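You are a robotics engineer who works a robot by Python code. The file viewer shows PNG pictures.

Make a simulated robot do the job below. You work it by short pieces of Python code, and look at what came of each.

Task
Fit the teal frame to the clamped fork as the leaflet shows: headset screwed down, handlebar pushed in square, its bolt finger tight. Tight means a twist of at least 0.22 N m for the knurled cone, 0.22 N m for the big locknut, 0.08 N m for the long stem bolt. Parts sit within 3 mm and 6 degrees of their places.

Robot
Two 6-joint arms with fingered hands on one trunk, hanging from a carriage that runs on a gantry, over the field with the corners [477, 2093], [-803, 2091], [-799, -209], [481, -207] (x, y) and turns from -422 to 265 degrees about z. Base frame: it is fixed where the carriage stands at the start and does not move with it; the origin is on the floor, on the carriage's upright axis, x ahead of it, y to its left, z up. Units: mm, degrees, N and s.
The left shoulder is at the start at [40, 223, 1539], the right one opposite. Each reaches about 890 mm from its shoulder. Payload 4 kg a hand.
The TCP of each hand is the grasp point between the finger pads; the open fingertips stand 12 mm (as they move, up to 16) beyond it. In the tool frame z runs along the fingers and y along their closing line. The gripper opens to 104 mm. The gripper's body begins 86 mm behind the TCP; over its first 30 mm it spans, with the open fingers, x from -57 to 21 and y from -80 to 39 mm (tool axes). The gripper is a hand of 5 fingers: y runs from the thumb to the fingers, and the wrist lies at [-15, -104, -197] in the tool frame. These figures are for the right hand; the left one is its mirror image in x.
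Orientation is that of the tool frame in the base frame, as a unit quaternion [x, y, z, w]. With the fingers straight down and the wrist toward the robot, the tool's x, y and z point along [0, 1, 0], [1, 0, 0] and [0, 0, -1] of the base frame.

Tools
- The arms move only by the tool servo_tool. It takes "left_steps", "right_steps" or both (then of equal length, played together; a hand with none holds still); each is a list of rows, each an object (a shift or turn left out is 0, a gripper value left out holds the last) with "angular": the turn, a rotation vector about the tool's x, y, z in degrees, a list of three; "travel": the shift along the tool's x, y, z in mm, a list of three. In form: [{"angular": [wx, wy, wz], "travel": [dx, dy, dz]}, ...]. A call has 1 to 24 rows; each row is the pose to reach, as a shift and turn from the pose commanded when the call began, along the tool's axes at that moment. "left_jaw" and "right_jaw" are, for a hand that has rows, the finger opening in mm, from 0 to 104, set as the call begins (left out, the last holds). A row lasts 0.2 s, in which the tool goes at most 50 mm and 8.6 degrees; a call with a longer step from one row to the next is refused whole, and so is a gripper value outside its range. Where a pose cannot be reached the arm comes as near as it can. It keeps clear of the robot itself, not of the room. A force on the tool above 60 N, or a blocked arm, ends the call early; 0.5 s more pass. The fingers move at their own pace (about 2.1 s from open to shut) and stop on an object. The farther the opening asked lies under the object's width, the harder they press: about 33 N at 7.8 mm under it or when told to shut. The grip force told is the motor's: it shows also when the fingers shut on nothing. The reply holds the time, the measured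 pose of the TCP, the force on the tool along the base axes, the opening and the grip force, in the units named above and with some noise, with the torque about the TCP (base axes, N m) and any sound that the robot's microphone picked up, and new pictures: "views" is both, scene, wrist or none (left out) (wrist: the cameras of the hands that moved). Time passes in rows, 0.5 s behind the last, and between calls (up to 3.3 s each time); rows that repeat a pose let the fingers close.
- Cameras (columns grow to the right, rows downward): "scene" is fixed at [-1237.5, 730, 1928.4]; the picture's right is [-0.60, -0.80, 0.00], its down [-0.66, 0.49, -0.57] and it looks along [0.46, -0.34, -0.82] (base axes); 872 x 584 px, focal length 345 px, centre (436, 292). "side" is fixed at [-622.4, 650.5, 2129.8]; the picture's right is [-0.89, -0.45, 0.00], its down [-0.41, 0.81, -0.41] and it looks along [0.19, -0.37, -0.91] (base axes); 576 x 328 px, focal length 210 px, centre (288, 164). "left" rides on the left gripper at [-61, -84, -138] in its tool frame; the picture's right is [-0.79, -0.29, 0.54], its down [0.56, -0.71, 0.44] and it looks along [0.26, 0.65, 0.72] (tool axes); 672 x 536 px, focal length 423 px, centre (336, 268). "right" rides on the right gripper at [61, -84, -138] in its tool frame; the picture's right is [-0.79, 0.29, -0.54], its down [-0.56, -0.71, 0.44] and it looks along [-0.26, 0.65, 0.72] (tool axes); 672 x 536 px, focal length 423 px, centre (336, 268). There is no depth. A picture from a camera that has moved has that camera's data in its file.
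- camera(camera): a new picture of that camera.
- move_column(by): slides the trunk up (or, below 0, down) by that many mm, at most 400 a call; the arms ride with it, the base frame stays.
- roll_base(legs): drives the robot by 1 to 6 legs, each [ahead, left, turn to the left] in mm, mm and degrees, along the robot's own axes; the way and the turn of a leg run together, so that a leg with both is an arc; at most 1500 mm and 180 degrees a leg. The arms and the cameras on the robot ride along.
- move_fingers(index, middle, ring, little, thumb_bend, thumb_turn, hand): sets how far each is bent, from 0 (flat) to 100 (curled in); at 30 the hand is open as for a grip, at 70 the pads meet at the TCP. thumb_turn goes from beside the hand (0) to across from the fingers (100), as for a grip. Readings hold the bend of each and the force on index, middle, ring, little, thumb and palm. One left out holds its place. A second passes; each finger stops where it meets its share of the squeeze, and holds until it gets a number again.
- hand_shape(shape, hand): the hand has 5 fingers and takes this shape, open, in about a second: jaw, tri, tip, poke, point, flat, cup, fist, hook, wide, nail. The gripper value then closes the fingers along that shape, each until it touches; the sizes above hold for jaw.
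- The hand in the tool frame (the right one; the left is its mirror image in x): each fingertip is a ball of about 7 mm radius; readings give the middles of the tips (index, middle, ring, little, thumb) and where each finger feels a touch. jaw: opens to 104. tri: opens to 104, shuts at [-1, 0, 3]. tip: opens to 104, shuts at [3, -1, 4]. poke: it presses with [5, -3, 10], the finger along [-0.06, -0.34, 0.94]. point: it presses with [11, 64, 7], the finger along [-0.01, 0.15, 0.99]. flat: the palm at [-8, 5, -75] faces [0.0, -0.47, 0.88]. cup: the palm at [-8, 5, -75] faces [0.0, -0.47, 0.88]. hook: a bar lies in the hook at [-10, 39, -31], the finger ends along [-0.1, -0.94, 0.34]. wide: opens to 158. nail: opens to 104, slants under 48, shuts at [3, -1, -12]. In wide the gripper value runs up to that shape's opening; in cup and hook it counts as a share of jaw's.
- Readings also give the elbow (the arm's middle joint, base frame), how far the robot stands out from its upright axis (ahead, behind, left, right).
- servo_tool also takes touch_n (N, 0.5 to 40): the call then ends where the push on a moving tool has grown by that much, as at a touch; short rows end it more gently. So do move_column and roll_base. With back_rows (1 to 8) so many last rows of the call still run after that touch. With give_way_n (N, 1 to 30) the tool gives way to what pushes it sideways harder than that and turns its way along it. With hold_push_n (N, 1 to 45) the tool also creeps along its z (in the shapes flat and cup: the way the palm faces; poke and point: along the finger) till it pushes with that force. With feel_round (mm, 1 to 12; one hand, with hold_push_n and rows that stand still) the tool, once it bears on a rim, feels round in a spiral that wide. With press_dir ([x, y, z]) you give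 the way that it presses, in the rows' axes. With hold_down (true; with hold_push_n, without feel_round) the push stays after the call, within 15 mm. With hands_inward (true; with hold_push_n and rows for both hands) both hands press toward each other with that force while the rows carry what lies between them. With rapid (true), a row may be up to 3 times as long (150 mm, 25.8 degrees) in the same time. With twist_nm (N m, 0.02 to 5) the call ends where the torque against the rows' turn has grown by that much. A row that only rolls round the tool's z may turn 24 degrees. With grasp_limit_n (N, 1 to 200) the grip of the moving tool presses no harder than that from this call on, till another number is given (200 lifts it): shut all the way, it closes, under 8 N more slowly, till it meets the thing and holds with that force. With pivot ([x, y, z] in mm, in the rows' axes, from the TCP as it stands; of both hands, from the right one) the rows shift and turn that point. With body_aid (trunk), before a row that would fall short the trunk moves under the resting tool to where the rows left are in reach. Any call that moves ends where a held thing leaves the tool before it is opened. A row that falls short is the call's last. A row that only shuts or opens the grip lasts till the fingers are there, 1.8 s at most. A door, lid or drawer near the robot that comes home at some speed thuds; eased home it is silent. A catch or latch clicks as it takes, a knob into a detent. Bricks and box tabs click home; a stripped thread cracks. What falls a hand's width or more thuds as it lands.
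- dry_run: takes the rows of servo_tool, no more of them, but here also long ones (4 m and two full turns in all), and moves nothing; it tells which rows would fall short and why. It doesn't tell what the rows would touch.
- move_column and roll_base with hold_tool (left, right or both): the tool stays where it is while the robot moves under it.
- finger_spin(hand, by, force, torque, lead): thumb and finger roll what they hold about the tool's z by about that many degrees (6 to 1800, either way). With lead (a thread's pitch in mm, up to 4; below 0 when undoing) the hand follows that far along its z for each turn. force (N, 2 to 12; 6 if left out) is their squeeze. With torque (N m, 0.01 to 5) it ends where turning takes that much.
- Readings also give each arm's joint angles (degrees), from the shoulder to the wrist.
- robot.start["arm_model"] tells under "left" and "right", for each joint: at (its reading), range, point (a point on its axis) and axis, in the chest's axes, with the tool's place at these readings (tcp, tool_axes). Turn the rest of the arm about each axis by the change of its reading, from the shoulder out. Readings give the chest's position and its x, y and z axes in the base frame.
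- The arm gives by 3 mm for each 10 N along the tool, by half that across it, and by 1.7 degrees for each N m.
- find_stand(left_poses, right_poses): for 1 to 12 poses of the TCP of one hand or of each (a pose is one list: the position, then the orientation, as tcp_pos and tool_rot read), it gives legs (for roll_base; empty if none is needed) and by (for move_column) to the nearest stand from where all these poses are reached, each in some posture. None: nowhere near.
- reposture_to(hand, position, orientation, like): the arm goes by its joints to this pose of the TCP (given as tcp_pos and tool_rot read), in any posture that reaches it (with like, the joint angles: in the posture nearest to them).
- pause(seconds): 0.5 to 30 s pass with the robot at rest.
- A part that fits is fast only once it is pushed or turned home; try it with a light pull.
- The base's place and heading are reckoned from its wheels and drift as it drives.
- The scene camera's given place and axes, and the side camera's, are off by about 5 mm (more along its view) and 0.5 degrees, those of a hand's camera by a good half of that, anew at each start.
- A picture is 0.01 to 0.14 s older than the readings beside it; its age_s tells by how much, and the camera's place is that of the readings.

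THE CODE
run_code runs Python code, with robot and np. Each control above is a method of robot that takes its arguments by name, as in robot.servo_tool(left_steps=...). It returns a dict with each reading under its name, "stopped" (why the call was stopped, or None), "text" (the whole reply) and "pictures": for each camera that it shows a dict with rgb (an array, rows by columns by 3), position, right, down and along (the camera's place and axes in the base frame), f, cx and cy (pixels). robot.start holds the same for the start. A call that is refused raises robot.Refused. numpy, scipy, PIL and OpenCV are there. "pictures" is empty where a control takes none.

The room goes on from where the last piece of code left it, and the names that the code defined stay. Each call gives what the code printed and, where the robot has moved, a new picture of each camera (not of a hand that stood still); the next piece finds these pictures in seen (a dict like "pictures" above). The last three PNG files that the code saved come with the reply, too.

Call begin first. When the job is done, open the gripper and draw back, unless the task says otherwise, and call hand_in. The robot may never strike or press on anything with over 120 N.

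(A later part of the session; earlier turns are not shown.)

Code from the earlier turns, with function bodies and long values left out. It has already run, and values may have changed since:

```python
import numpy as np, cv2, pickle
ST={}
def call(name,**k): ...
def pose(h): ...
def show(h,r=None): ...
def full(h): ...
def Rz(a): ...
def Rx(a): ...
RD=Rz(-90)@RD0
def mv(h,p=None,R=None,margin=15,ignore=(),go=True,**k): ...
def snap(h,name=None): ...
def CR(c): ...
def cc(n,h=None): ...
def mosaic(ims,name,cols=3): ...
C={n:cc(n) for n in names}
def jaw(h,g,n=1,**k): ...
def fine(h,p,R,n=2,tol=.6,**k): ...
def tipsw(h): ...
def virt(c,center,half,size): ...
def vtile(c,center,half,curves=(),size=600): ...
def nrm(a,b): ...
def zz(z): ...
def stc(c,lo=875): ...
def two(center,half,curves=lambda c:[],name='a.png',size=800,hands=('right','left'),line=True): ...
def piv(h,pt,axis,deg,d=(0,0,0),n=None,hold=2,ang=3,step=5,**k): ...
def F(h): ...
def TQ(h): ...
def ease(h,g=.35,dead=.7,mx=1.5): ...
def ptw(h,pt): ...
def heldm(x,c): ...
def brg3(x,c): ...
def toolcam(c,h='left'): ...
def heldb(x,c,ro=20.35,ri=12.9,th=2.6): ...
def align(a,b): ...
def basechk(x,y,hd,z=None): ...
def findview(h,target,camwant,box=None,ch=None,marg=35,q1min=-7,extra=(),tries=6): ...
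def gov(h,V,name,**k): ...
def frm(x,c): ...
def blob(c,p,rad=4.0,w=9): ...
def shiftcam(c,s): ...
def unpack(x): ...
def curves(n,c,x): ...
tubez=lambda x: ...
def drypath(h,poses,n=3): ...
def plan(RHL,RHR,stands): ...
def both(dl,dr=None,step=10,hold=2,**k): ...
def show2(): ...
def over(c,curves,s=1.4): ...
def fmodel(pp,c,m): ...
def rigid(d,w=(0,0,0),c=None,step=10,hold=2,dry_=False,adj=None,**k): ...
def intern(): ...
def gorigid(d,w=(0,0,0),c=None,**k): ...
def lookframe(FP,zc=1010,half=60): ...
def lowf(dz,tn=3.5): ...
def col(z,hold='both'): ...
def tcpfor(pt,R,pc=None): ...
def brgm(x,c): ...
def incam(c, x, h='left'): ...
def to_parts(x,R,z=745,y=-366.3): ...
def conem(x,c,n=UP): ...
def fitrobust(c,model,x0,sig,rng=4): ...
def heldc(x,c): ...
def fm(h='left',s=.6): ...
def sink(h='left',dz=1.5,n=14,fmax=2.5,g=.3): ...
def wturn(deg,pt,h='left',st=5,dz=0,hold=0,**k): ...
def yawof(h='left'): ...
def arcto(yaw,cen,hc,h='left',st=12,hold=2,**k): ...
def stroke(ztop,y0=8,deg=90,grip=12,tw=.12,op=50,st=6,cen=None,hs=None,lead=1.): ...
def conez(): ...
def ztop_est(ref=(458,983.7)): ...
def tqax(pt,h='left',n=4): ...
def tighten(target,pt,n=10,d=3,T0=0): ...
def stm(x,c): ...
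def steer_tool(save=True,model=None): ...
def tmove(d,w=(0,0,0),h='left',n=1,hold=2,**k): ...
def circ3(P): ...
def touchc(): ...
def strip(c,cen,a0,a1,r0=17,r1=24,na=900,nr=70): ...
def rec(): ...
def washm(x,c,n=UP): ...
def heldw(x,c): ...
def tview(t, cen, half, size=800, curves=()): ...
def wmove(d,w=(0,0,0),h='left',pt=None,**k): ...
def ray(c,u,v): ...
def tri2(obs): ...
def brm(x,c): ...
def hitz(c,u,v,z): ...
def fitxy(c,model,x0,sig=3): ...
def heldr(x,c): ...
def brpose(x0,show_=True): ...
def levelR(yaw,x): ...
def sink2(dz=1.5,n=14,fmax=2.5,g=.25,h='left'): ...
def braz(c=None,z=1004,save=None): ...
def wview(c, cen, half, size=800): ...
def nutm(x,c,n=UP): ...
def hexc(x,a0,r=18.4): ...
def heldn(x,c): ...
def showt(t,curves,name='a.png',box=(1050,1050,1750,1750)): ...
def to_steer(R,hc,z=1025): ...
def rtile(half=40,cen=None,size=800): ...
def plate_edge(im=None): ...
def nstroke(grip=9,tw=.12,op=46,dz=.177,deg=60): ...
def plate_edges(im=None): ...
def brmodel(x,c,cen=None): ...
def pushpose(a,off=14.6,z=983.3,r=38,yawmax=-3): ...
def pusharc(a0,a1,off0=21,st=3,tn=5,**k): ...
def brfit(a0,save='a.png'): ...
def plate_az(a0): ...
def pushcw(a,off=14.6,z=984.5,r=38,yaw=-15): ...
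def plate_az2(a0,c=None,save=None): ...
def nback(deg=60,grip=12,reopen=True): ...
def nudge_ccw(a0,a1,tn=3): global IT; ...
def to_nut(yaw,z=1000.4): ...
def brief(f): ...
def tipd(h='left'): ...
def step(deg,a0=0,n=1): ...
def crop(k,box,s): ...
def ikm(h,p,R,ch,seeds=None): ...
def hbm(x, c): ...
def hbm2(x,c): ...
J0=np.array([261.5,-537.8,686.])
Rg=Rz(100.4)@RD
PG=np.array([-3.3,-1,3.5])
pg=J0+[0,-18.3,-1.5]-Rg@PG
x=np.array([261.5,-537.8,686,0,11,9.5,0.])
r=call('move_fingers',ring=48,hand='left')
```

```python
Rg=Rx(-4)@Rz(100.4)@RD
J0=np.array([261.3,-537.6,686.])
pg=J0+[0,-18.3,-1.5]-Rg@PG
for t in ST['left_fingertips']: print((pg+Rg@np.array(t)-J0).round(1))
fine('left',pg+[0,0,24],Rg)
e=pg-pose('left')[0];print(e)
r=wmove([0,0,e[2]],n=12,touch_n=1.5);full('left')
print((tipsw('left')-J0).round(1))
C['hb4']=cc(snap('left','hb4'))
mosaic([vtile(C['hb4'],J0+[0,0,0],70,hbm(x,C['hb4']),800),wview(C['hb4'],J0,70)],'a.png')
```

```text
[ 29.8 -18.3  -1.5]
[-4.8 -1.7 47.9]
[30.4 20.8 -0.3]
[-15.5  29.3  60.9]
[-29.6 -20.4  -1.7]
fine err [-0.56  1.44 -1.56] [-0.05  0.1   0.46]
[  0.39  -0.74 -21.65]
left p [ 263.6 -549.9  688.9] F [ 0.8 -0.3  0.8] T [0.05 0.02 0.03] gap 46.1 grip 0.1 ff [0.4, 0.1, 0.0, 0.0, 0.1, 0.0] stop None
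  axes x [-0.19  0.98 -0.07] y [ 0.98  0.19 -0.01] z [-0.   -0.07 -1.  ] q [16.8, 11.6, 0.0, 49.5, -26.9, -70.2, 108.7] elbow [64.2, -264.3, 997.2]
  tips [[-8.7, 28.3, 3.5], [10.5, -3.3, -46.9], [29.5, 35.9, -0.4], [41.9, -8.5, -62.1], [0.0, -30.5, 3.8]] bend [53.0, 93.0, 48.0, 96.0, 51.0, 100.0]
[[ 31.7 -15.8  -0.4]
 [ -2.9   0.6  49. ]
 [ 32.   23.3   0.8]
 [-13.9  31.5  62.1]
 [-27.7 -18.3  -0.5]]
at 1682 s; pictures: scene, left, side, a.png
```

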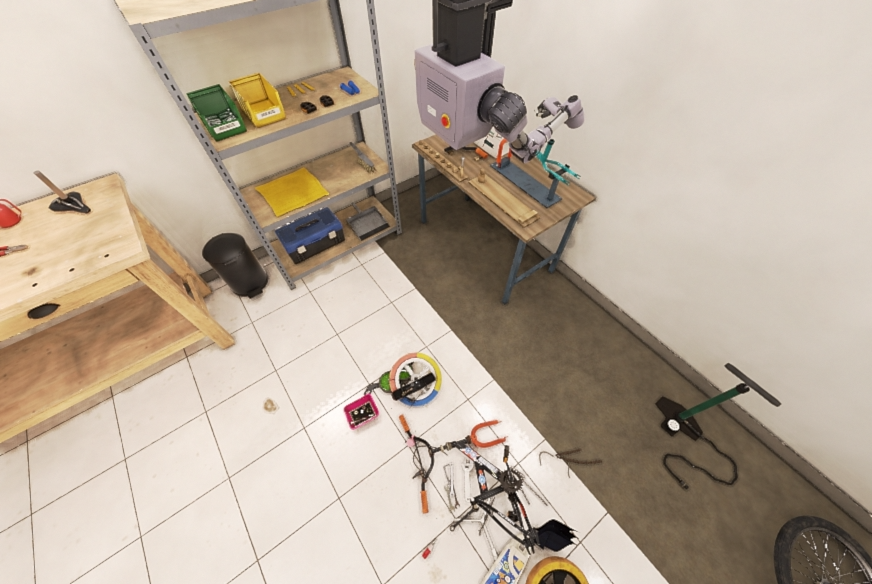

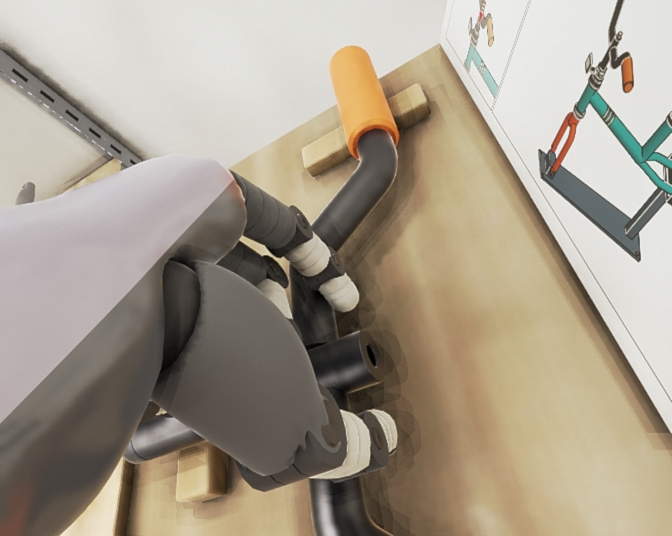

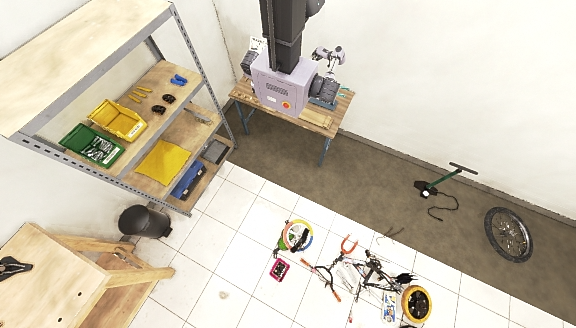

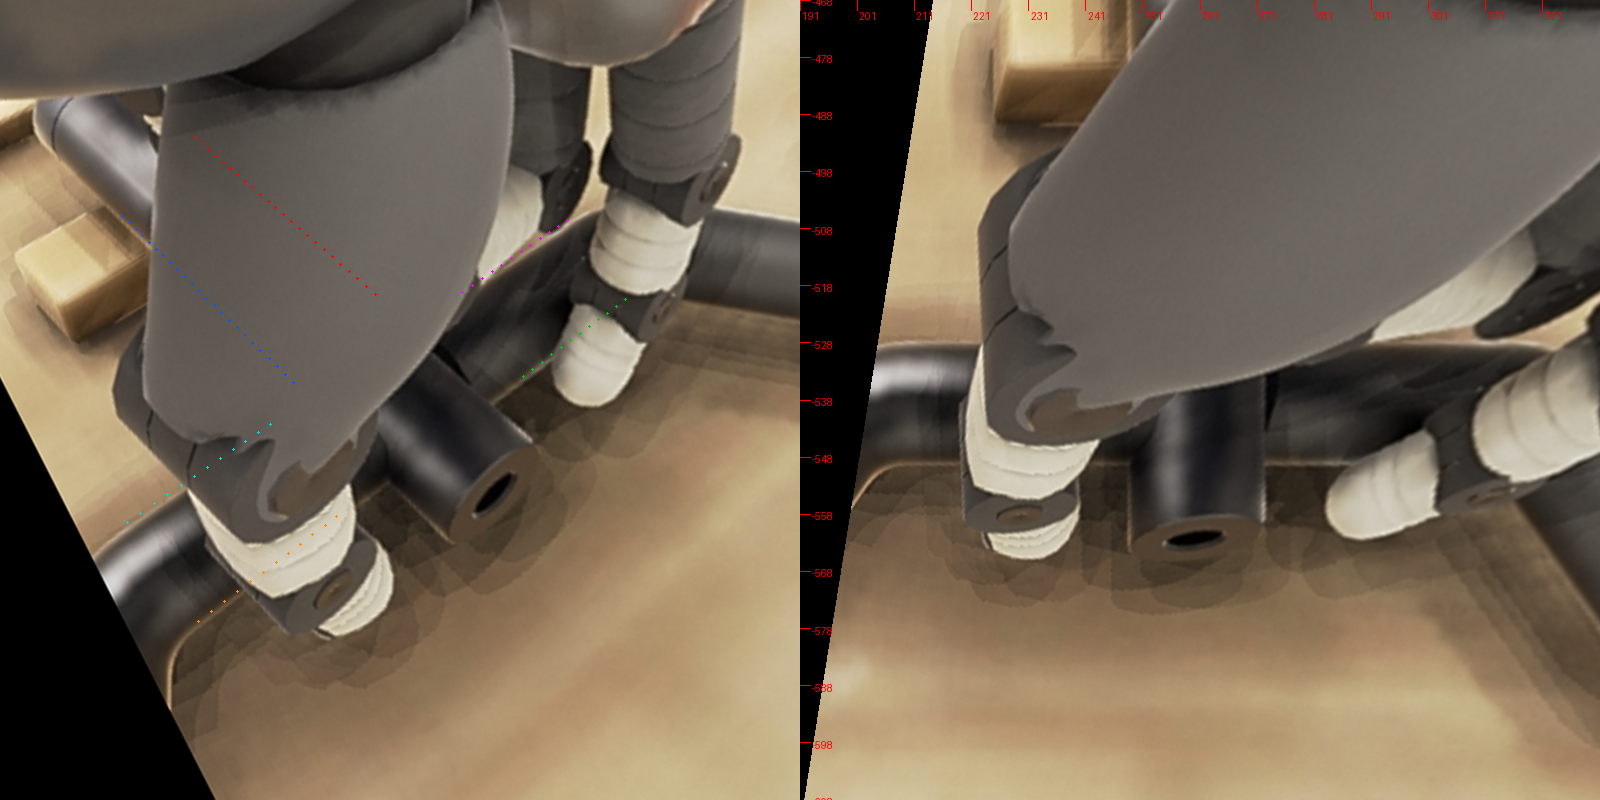

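```python
wmove([-.7,0,-1],hold=2)
W0=tqax(PG,n=3);print(W0)
call('move_fingers',index=74,thumb_bend=74,hand='left');call('pause',seconds=1);full('left');print(ST['left_touch'])
for b in (56,59,62,65):
    call('move_fingers',ring=b,hand='left');call('pause',seconds=.5);print(b,ST['left_bend'],ST['left_finger forces'],ST['left_fingertips'][2],ST['left_touch'][2],ST['left_mean force'])
    if ST['left_finger forces'][2]>4:break
print((tipsw('left')-J0).round(1),tqax(PG,n=2))
C['hb5']=cc(snap('left','hb5'))
mosaic([vtile(C['hb5'],J0+[0,0,0],70,hbm(x,C['hb5']),800),wview(C['hb5'],J0,70)],'a.png')
```

```text
(array([-0.02,  0.01, -0.04]), array([ 0.12, -0.82,  0.33]))
left p [ 261.8 -549.8  688.3] F [-1.1 -0.4 -0.3] T [ 0.03  0.07 -0.03] gap 16.2 grip 6.7 ff [6.0, 0.1, 0.6, 0.0, 7.2, 0.0] stop None
  axes x [-0.18  0.98 -0.07] y [ 0.98  0.18 -0.01] z [-0.   -0.08 -1.  ] q [16.6, 11.5, 0.0, 49.5, -27.4, -69.9, 109.1] elbow [59.9, -263.1, 999.0]
  tips [[-7.5, 30.4, 6.3], [10.5, -3.3, -46.9], [29.1, 38.2, -0.1], [41.9, -8.5, -62.1], [-5.0, 0.0, 1.7]] bend [51.0, 93.0, 47.0, 96.0, 74.0, 100.0]
[[-7.3, 25.8, 3.8], None, [29.7, 33.1, -0.3], None, [-6.7, 5.3, 2.2]]
56 [54.0, 93.0, 51.0, 96.0, 75.0, 100.0] [3.8, 0.1, 3.1, 0.0, 9.0, 0.0] [28.6, 30.7, 0.8] [28.8, 27.6, -0.5] [-1.8, 0.18, 0.16]
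59 [54.0, 93.0, 52.0, 96.0, 75.0, 100.0] [3.3, 0.0, 6.2, 0.1, 9.9, 0.2] [28.2, 30.6, 0.8] [29.3, 26.4, 0.3] [-0.44, 0.22, 0.07]
[[ 28.7 -17.3  -2.9]
 [ -3.7  -0.8  47.9]
 [ 26.6  19.1  -1.3]
 [-14.5  30.2  60.8]
 [ -2.9 -20.    1.3]] (array([ 0.01,  0.03, -0.19]), array([-0.29,  0.28,  0.68]))
at 1692 s; pictures: scene, left, side, a.png
```

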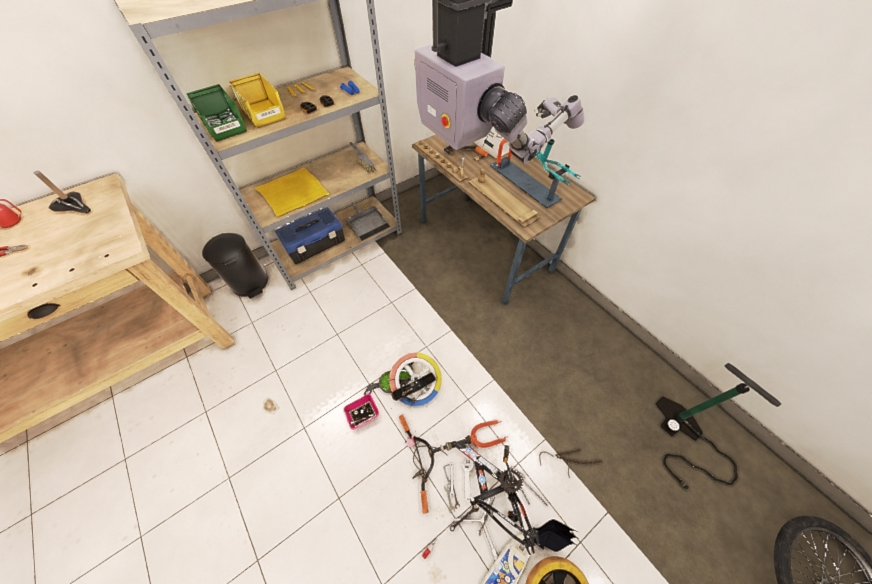

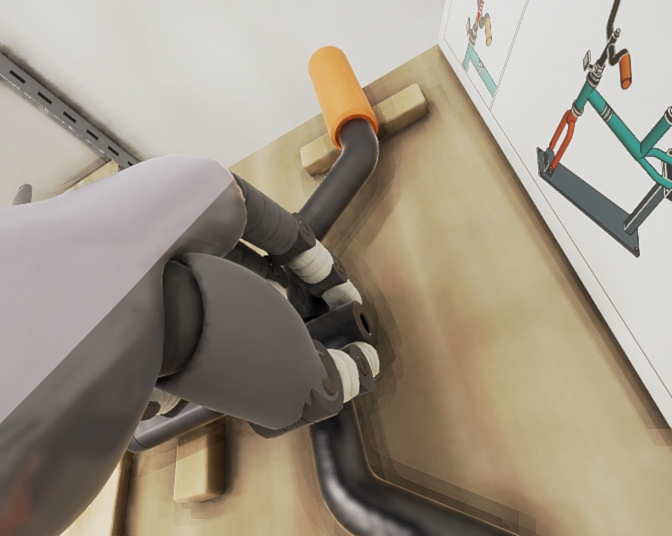

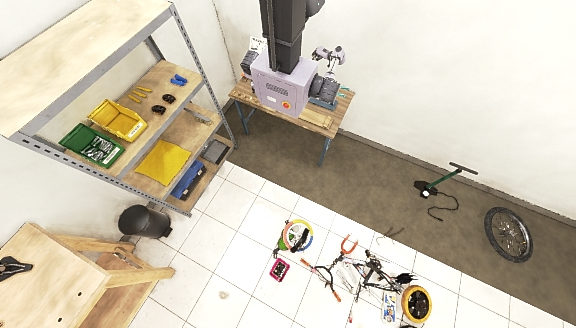

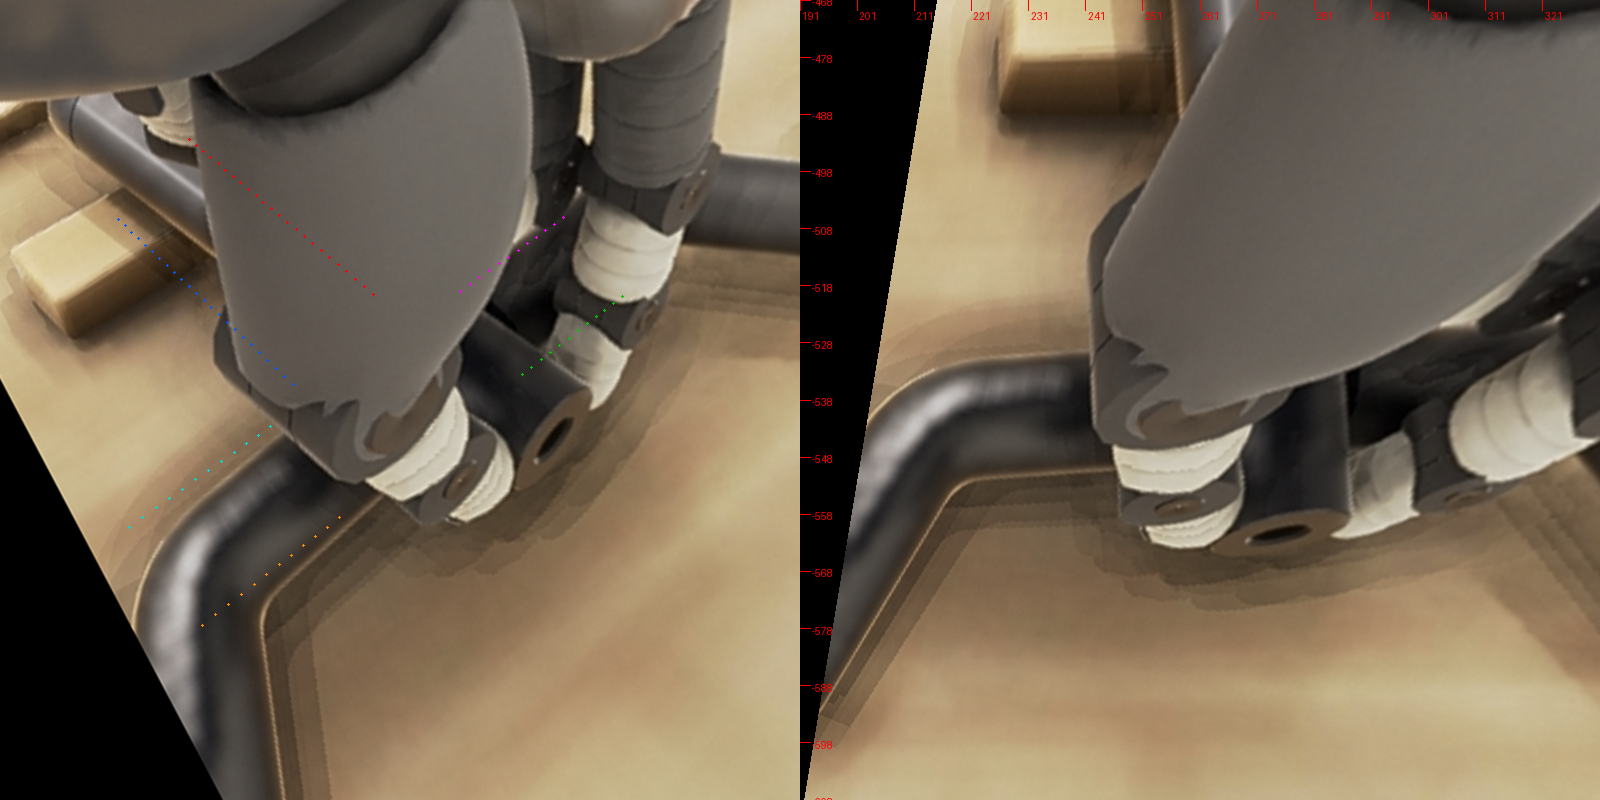

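```python
call('move_fingers',ring=42,hand='left')
call('move_fingers',thumb_bend=56,index=43,hand='left');call('pause',seconds=1);full('left')
wmove([0,0,32],n=8,touch_n=2)
call('move_fingers',thumb_bend=52,index=52,ring=48,hand='left')
wmove([6,3,0],hold=2)
call('pause',seconds=.5);C['hb6']=cc(snap('left','hb6'));full('left')
x=np.array([273.5,-537.3,686,3.5,11,9.5,0.])
mosaic([vtile(C['hb6'],J0+[10,0,0],70,hbm(x,C['hb6']),800),wview(C['hb6'],J0+[10,0,0],70)],'a.png')
```

```text
left p [ 264.2 -551.2  689.1] F [ 2.3 -0.3 -0.9] T [-0.02  0.    0.05] gap 66.3 grip 1.2 ff [0.0, 0.1, 0.0, 0.1, 2.0, 0.1] stop None
  axes x [-0.19  0.98 -0.07] y [ 0.98  0.19 -0.01] z [ 0.01 -0.07 -1.  ] q [16.6, 11.5, 0.0, 49.4, -27.4, -69.8, 109.2] elbow [60.3, -264.5, 998.0]
  tips [[-8.6, 39.4, 5.9], [10.5, -3.3, -46.9], [29.8, 41.7, 2.1], [41.9, -8.5, -62.1], [1.4, -40.1, 2.1]] bend [43.0, 93.0, 43.0, 96.0, 42.0, 100.0]
left p [ 268.9 -547.5  721.7] F [0.3 1.  0.3] T [-0.01  0.   -0.02] gap 46.9 grip 0.0 ff [0.0, 0.1, 0.0, 0.1, 0.0, 0.1] stop None
  axes x [-0.19  0.98 -0.08] y [ 0.98  0.19 -0.01] z [ 0.   -0.08 -1.  ] q [13.5, 13.1, 0.0, 59.9, -24.7, -76.4, 105.5] elbow [69.3, -245.4, 991.9]
  tips [[-9.0, 30.1, 4.3], [10.5, -3.3, -46.9], [28.7, 35.8, -0.5], [41.9, -8.5, -62.1], [0.3, -31.0, 3.2]] bend [52.0, 93.0, 48.0, 96.0, 50.0, 100.0]
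at 1699 s; pictures: scene, left, side, a.png
```

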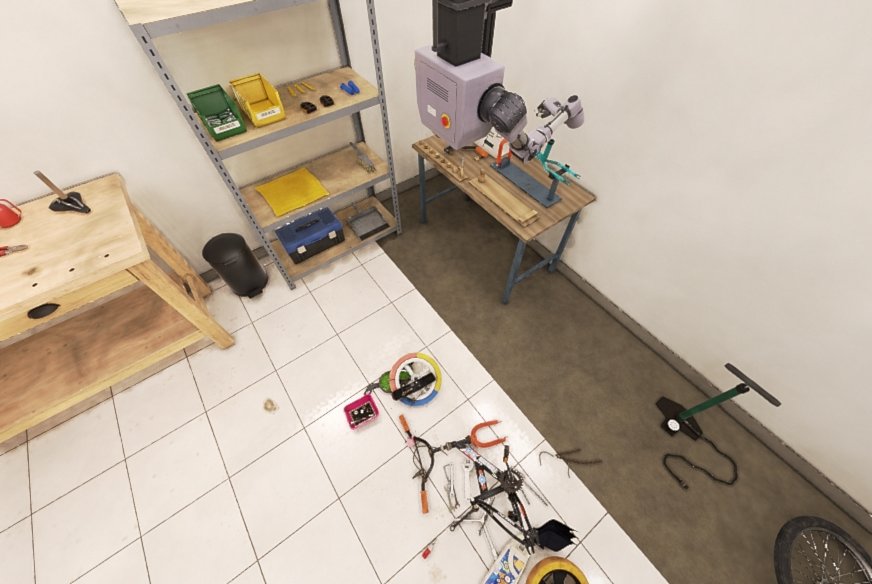

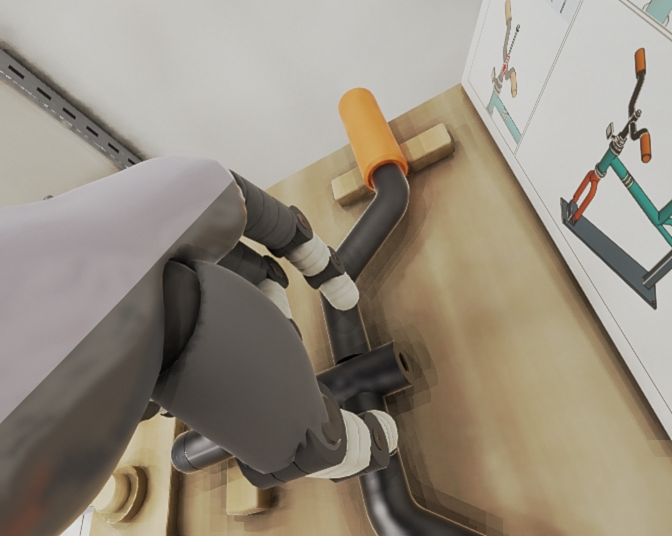

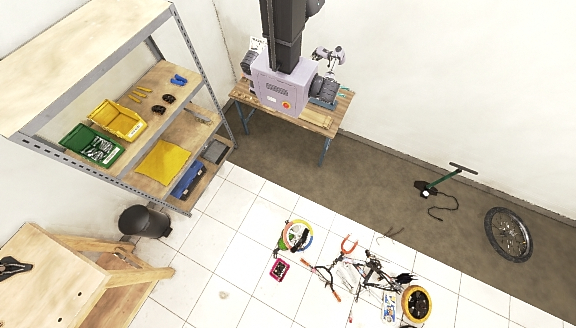

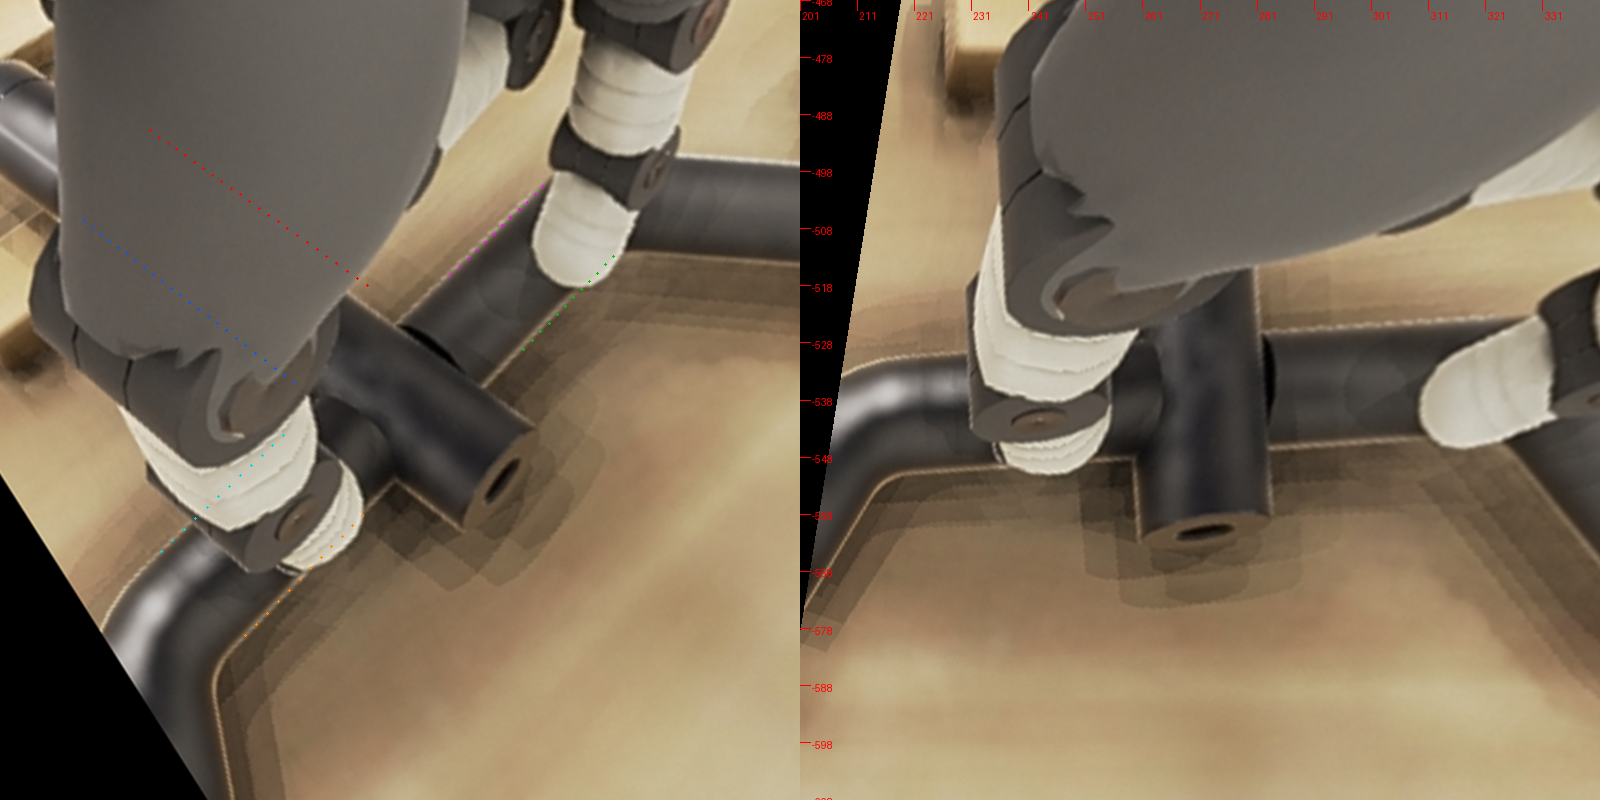

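```python
J0=np.array([271.3,-536.5,686.]);A0=Rz(3.5)
call('move_fingers',thumb_bend=55,index=56,ring=49,hand='left');call('pause',seconds=.5)
Rg=A0@Rx(-4)@Rz(100.4)@RD
pg=J0+A0@[0,-18.6,-1.5]-Rg@PG
for t in ST['left_fingertips']: print((A0.T@(pg+Rg@np.array(t)-J0)).round(1))
fine('left',pg+[0,0,22],Rg)
e=pg-pose('left')[0];print(e)
r=wmove([0,0,e[2]+6],n=8,touch_n=1.5);e=pg-pose('left')[0];print(e)
r=wmove([e[0]*.8,e[1]*.8,0],n=1);r=wmove([0,0,e[2]],n=3,touch_n=1.5);full('left')
print(((tipsw('left')-J0)@A0).round(1))
C['hb7']=cc(snap('left','hb7'))
x=np.array([*J0,3.5,11,9.5,0.])
mosaic([vtile(C['hb7'],J0,50,hbm(x,C['hb7']),800),wview(C['hb7'],J0,50)],'a.png')
```

```text
[ 25.7 -18.7  -2. ]
[-4.8 -2.  47.9]
[29.6 19.6  0. ]
[-15.5  29.   60.9]
[-26.6 -19.7  -1. ]
fine err [ 0.16 -0.66 -0.18] [ 0.16  0.1  -0.17]
[ -0.3    0.71 -21.75]
[-0.3   0.71 -7.05]
left p [ 273.4 -550.9  686.4] F [ 0.9 -0.2 -0.6] T [ 0.02  0.   -0.02] gap 38.3 grip 0.0 ff [0.0, 0.0, 0.1, 0.0, 0.0, 0.2] stop None
  axes x [-0.24  0.97 -0.06] y [ 0.97  0.24 -0.01] z [ 0.   -0.07 -1.  ] q [19.2, 12.3, 0.0, 45.0, -26.4, -69.8, 110.9] elbow [67.0, -276.8, 1008.7]
  tips [[-8.0, 24.3, 4.0], [10.5, -3.3, -46.9], [28.7, 35.0, -0.7], [41.9, -8.5, -62.1], [0.4, -27.4, 3.1]] bend [56.0, 93.0, 49.0, 96.0, 53.0, 100.0]
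[[ 26.5 -18.3  -3.4]
 [ -3.8  -1.7  46.6]
 [ 30.6  19.9  -1.2]
 [-14.5  29.2  59.8]
 [-25.8 -19.2  -2.4]]
at 1706 s; pictures: scene, left, side, a.png
```

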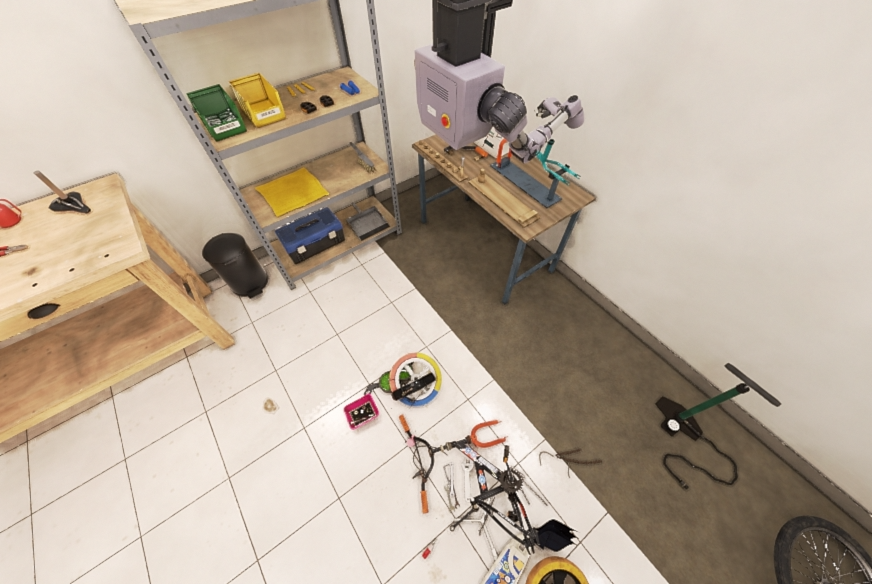

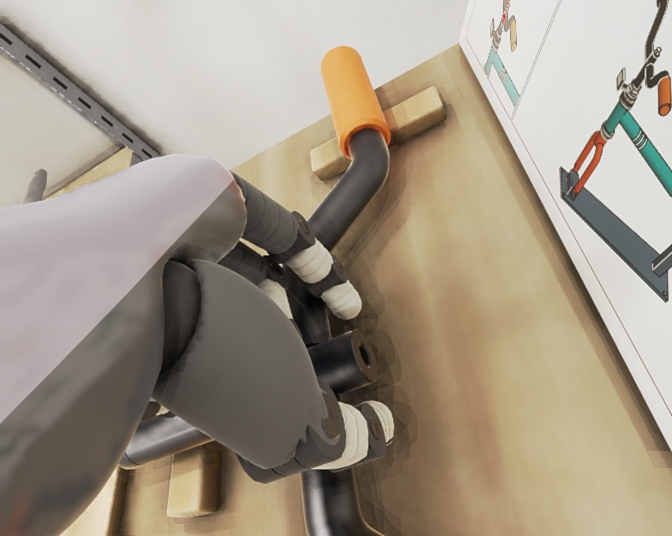

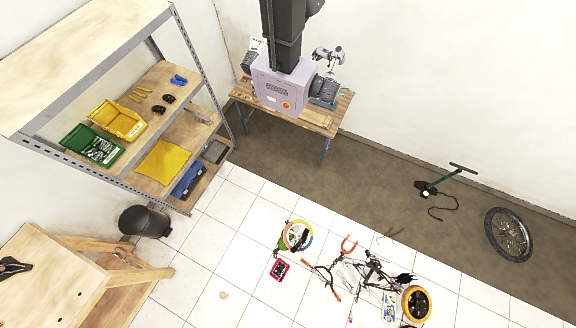

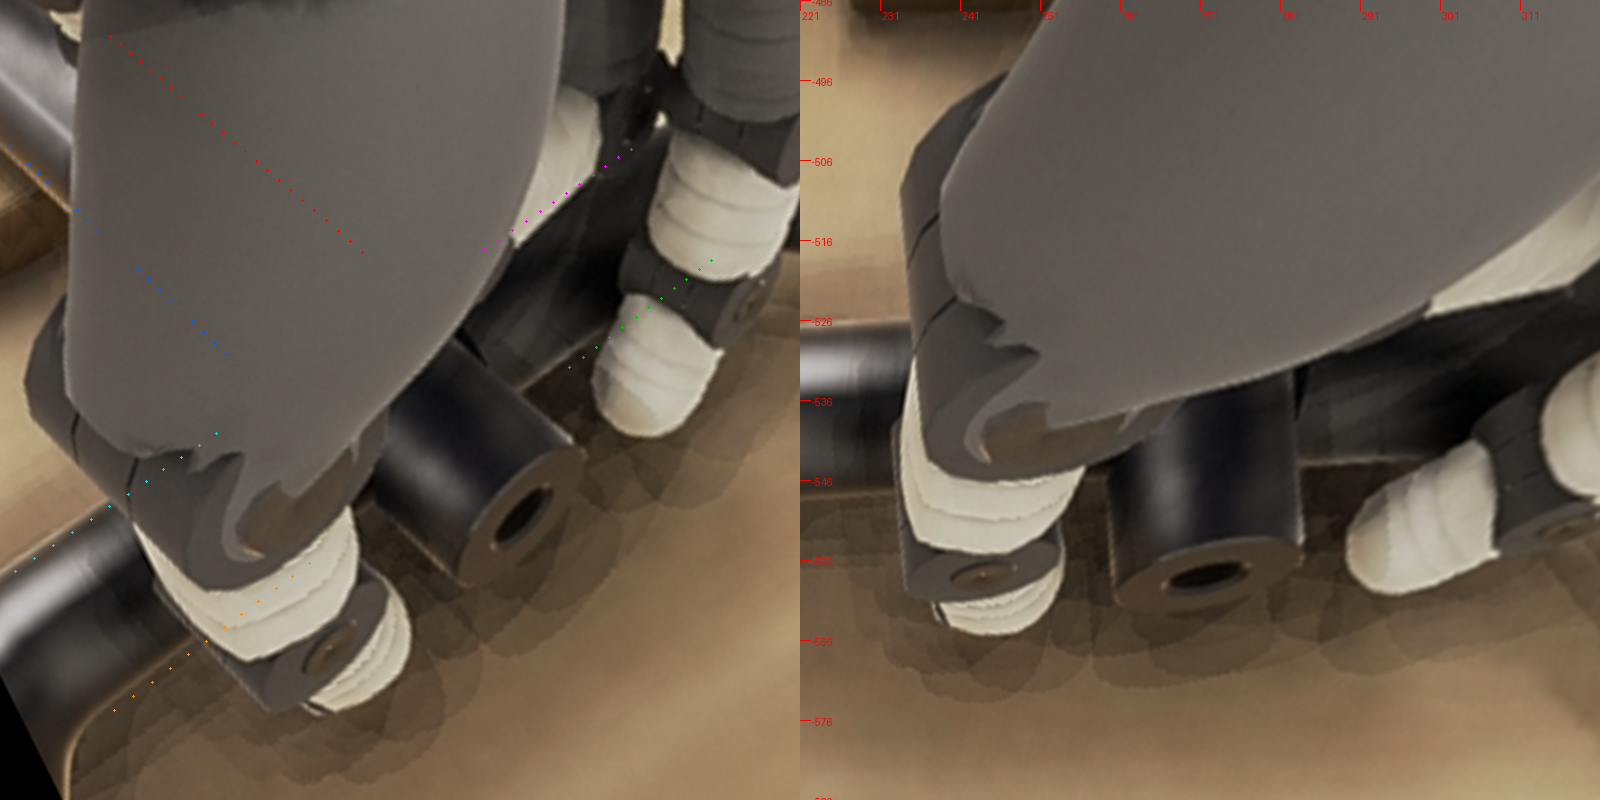

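```python
wmove([-.6,1.1,.8],hold=2)
W0=tqax(PG,n=3);print(W0)
def ms(): print(ST['left_bend'],ST['left_finger forces'],[ST['left_fingertips'][i] for i in(0,2,4)],ST['left_mean force'])
call('move_fingers',index=62,hand='left');ms()
call('move_fingers',thumb_bend=61,hand='left');ms()
call('move_fingers',index=80,thumb_bend=80,hand='left');call('pause',seconds=1);ms();print(ST['left_touch'])
for b in (55,58,61,64,67):
    call('move_fingers',ring=b,hand='left');call('pause',seconds=.5);ms();print('   ',ST['left_touch'][2])
    if ST['left_finger forces'][2]>4:break
print(((tipsw('left')-J0)@A0).round(1),tqax(PG,n=2))
C['hb8']=cc(snap('left','hb8'))
mosaic([vtile(C['hb8'],J0,50,hbm(x,C['hb8']),800),wview(C['hb8'],J0,50)],'a.png')
```

```text
(array([-0.  ,  0.01,  0.01]), array([ 0.18, -0.01,  0.07]))
[62.0, 93.0, 49.0, 96.0, 55.0, 100.0] [0.0, 0.1, 0.0, 0.0, 0.0, 0.1] [[-7.3, 17.1, 4.4], [28.7, 35.0, -0.7], [0.4, -27.2, 3.0]] [-0.13, 0.07, -0.08]
[62.0, 93.0, 49.0, 96.0, 61.0, 100.0] [0.1, 0.0, 0.0, 0.1, 0.1, 0.0] [[-7.3, 17.1, 4.4], [28.7, 35.0, -0.7], [-0.9, -20.5, 2.4]] [-0.11, 0.11, 0.2]
[61.0, 93.0, 49.0, 96.0, 66.0, 100.0] [13.8, 0.1, 0.1, 0.0, 15.2, 0.0] [[-7.0, 17.9, 4.7], [28.7, 35.0, -0.7], [-3.6, -10.4, 3.1]] [-0.31, -0.25, -0.2]
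[[-6.4, 14.8, 2.5], None, None, None, [-3.1, -5.5, 1.0]]
[61.0, 93.0, 54.0, 96.0, 66.0, 100.0] [13.7, 0.0, 0.3, 0.0, 15.3, 0.1] [[-7.0, 17.9, 4.7], [28.5, 28.2, -0.1], [-3.6, -10.4, 3.1]] [-0.29, -0.2, -0.09]
    None
[61.0, 93.0, 58.0, 96.0, 66.0, 99.0] [12.4, 0.1, 3.3, 0.1, 16.4, 0.1] [[-7.0, 17.9, 4.7], [28.7, 21.7, 0.9], [-4.1, -11.3, 3.0]] [-0.27, -0.41, -0.27]
    [27.9, 16.8, -0.5]
[62.0, 93.0, 63.0, 96.0, 67.0, 98.0] [11.9, 0.0, 6.6, 0.0, 19.3, 0.1] [[-7.6, 16.7, 3.7], [27.0, 17.4, 0.2], [-6.0, -11.8, 3.0]] [-0.16, 0.11, 0.32]
    [26.6, 12.0, -0.5]
[[ 19.4 -18.6  -2.9]
 [ -3.4  -1.1  46.7]
 [ 14.   15.7  -1.6]
 [-14.1  29.8  59.9]
 [ -8.9 -22.   -2. ]] (array([ 0.04, -0.01, -0.07]), array([0.  , 0.67, 0.21]))
at 1718 s; pictures: scene, left, side, a.png
```

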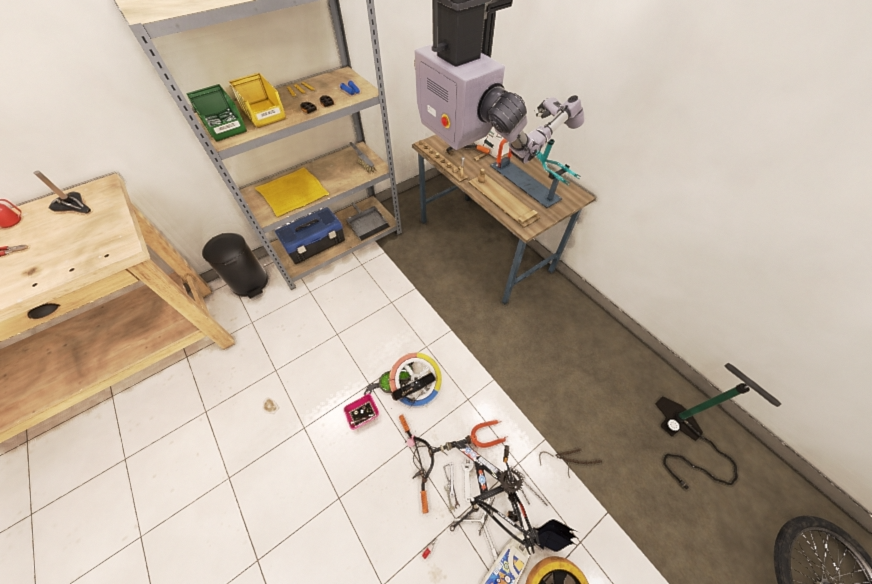

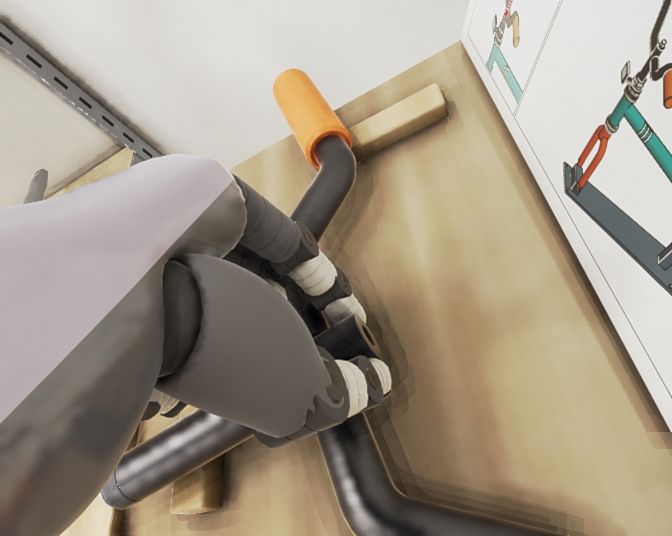

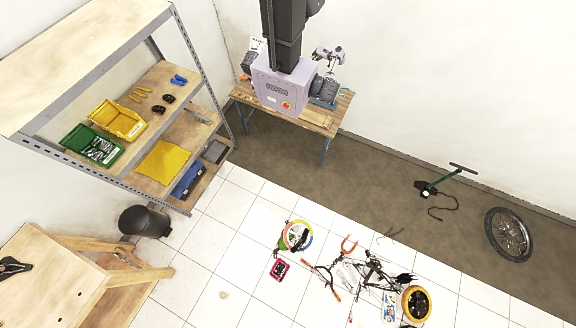

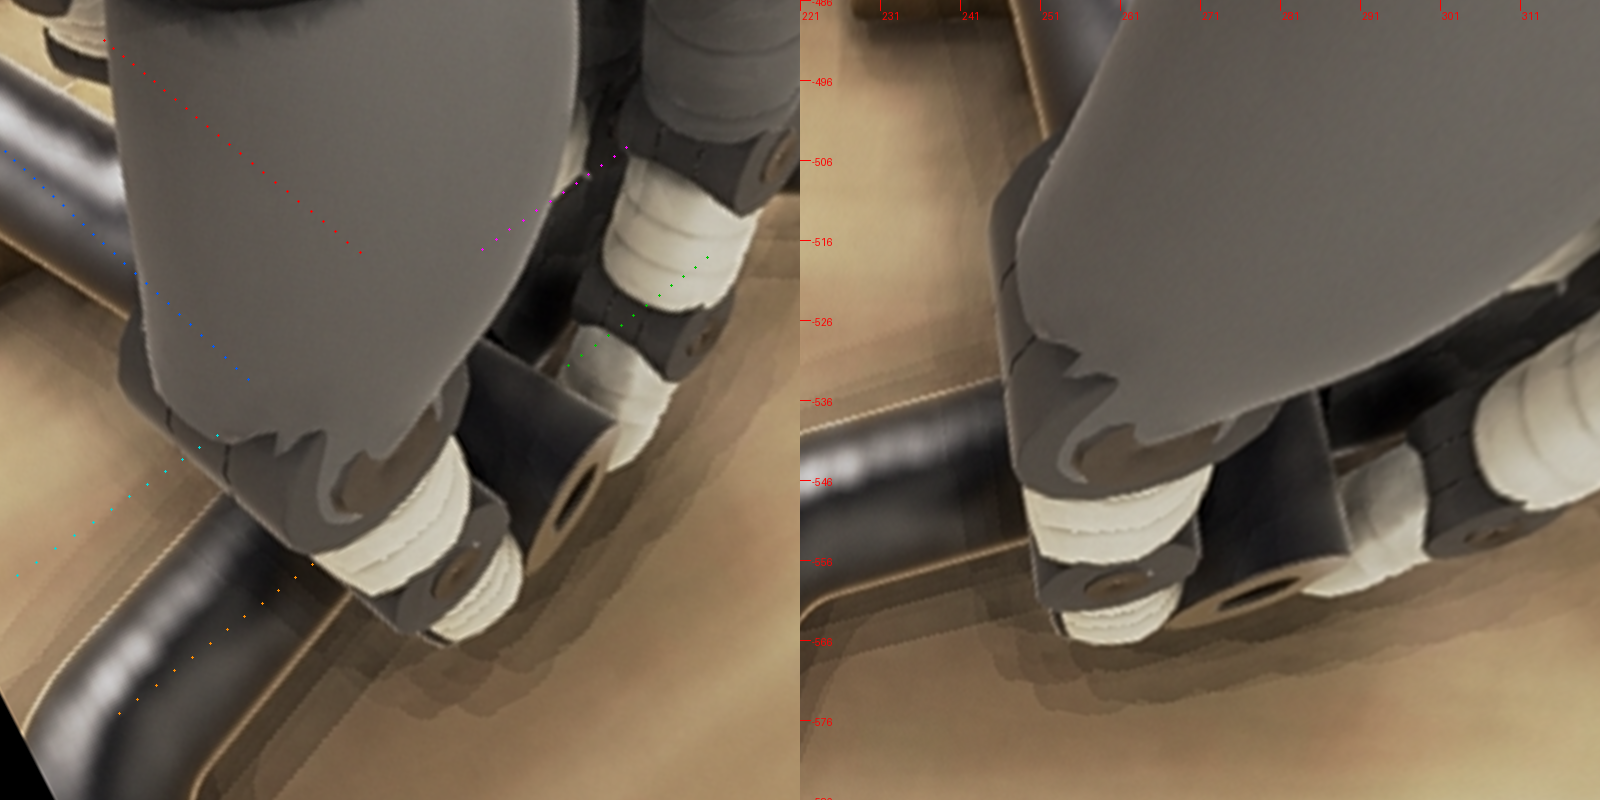

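```python
PG2=np.array([-6.5,2.5,3.3])
for i in range(3):
    wmove([0,0,2],hold=2);T,f=tqax(PG2,n=3);print(T,f,pose('left')[0]);ms()
C['hb9']=cc(snap('left','hb9'))
mosaic([vtile(C['hb9'],J0,50,hbm(x,C['hb9']),800),wview(C['hb9'],J0+[0,0,6],50)],'a.png')
```

```text
[ 0.02  0.02 -0.06] [ 0.04  0.65 -0.01] [ 272.1 -549.8  689. ]
[62.0, 93.0, 64.0, 96.0, 67.0, 98.0] [12.3, 0.1, 6.7, 0.0, 19.4, 0.0] [[-7.6, 16.7, 3.7], [26.6, 15.7, -0.9], [-6.0, -11.8, 3.0]] [-0.16, 0.52, 0.09]
[ 0.02 -0.01 -0.04] [-0.16 -0.03 -5.12] [ 272.1 -548.8  690.5]
[62.0, 93.0, 64.0, 96.0, 67.0, 97.0] [12.5, 0.0, 6.6, 0.0, 19.9, 0.0] [[-7.6, 16.7, 3.7], [26.6, 15.7, -0.9], [-6.0, -11.8, 3.0]] [-0.42, 0.14, -5.48]
[ 0.03 -0.01 -0.02] [-0.01  0.24 -5.15] [ 271.4 -550.6  693.7]
[62.0, 93.0, 64.0, 96.0, 67.0, 97.0] [12.9, 0.0, 6.5, 0.0, 20.3, 0.1] [[-7.6, 16.7, 3.7], [26.6, 15.7, -0.9], [-6.9, -12.0, 3.3]] [-0.28, 0.59, -5.05]
at 1724 s; pictures: scene, left, side, a.png
```

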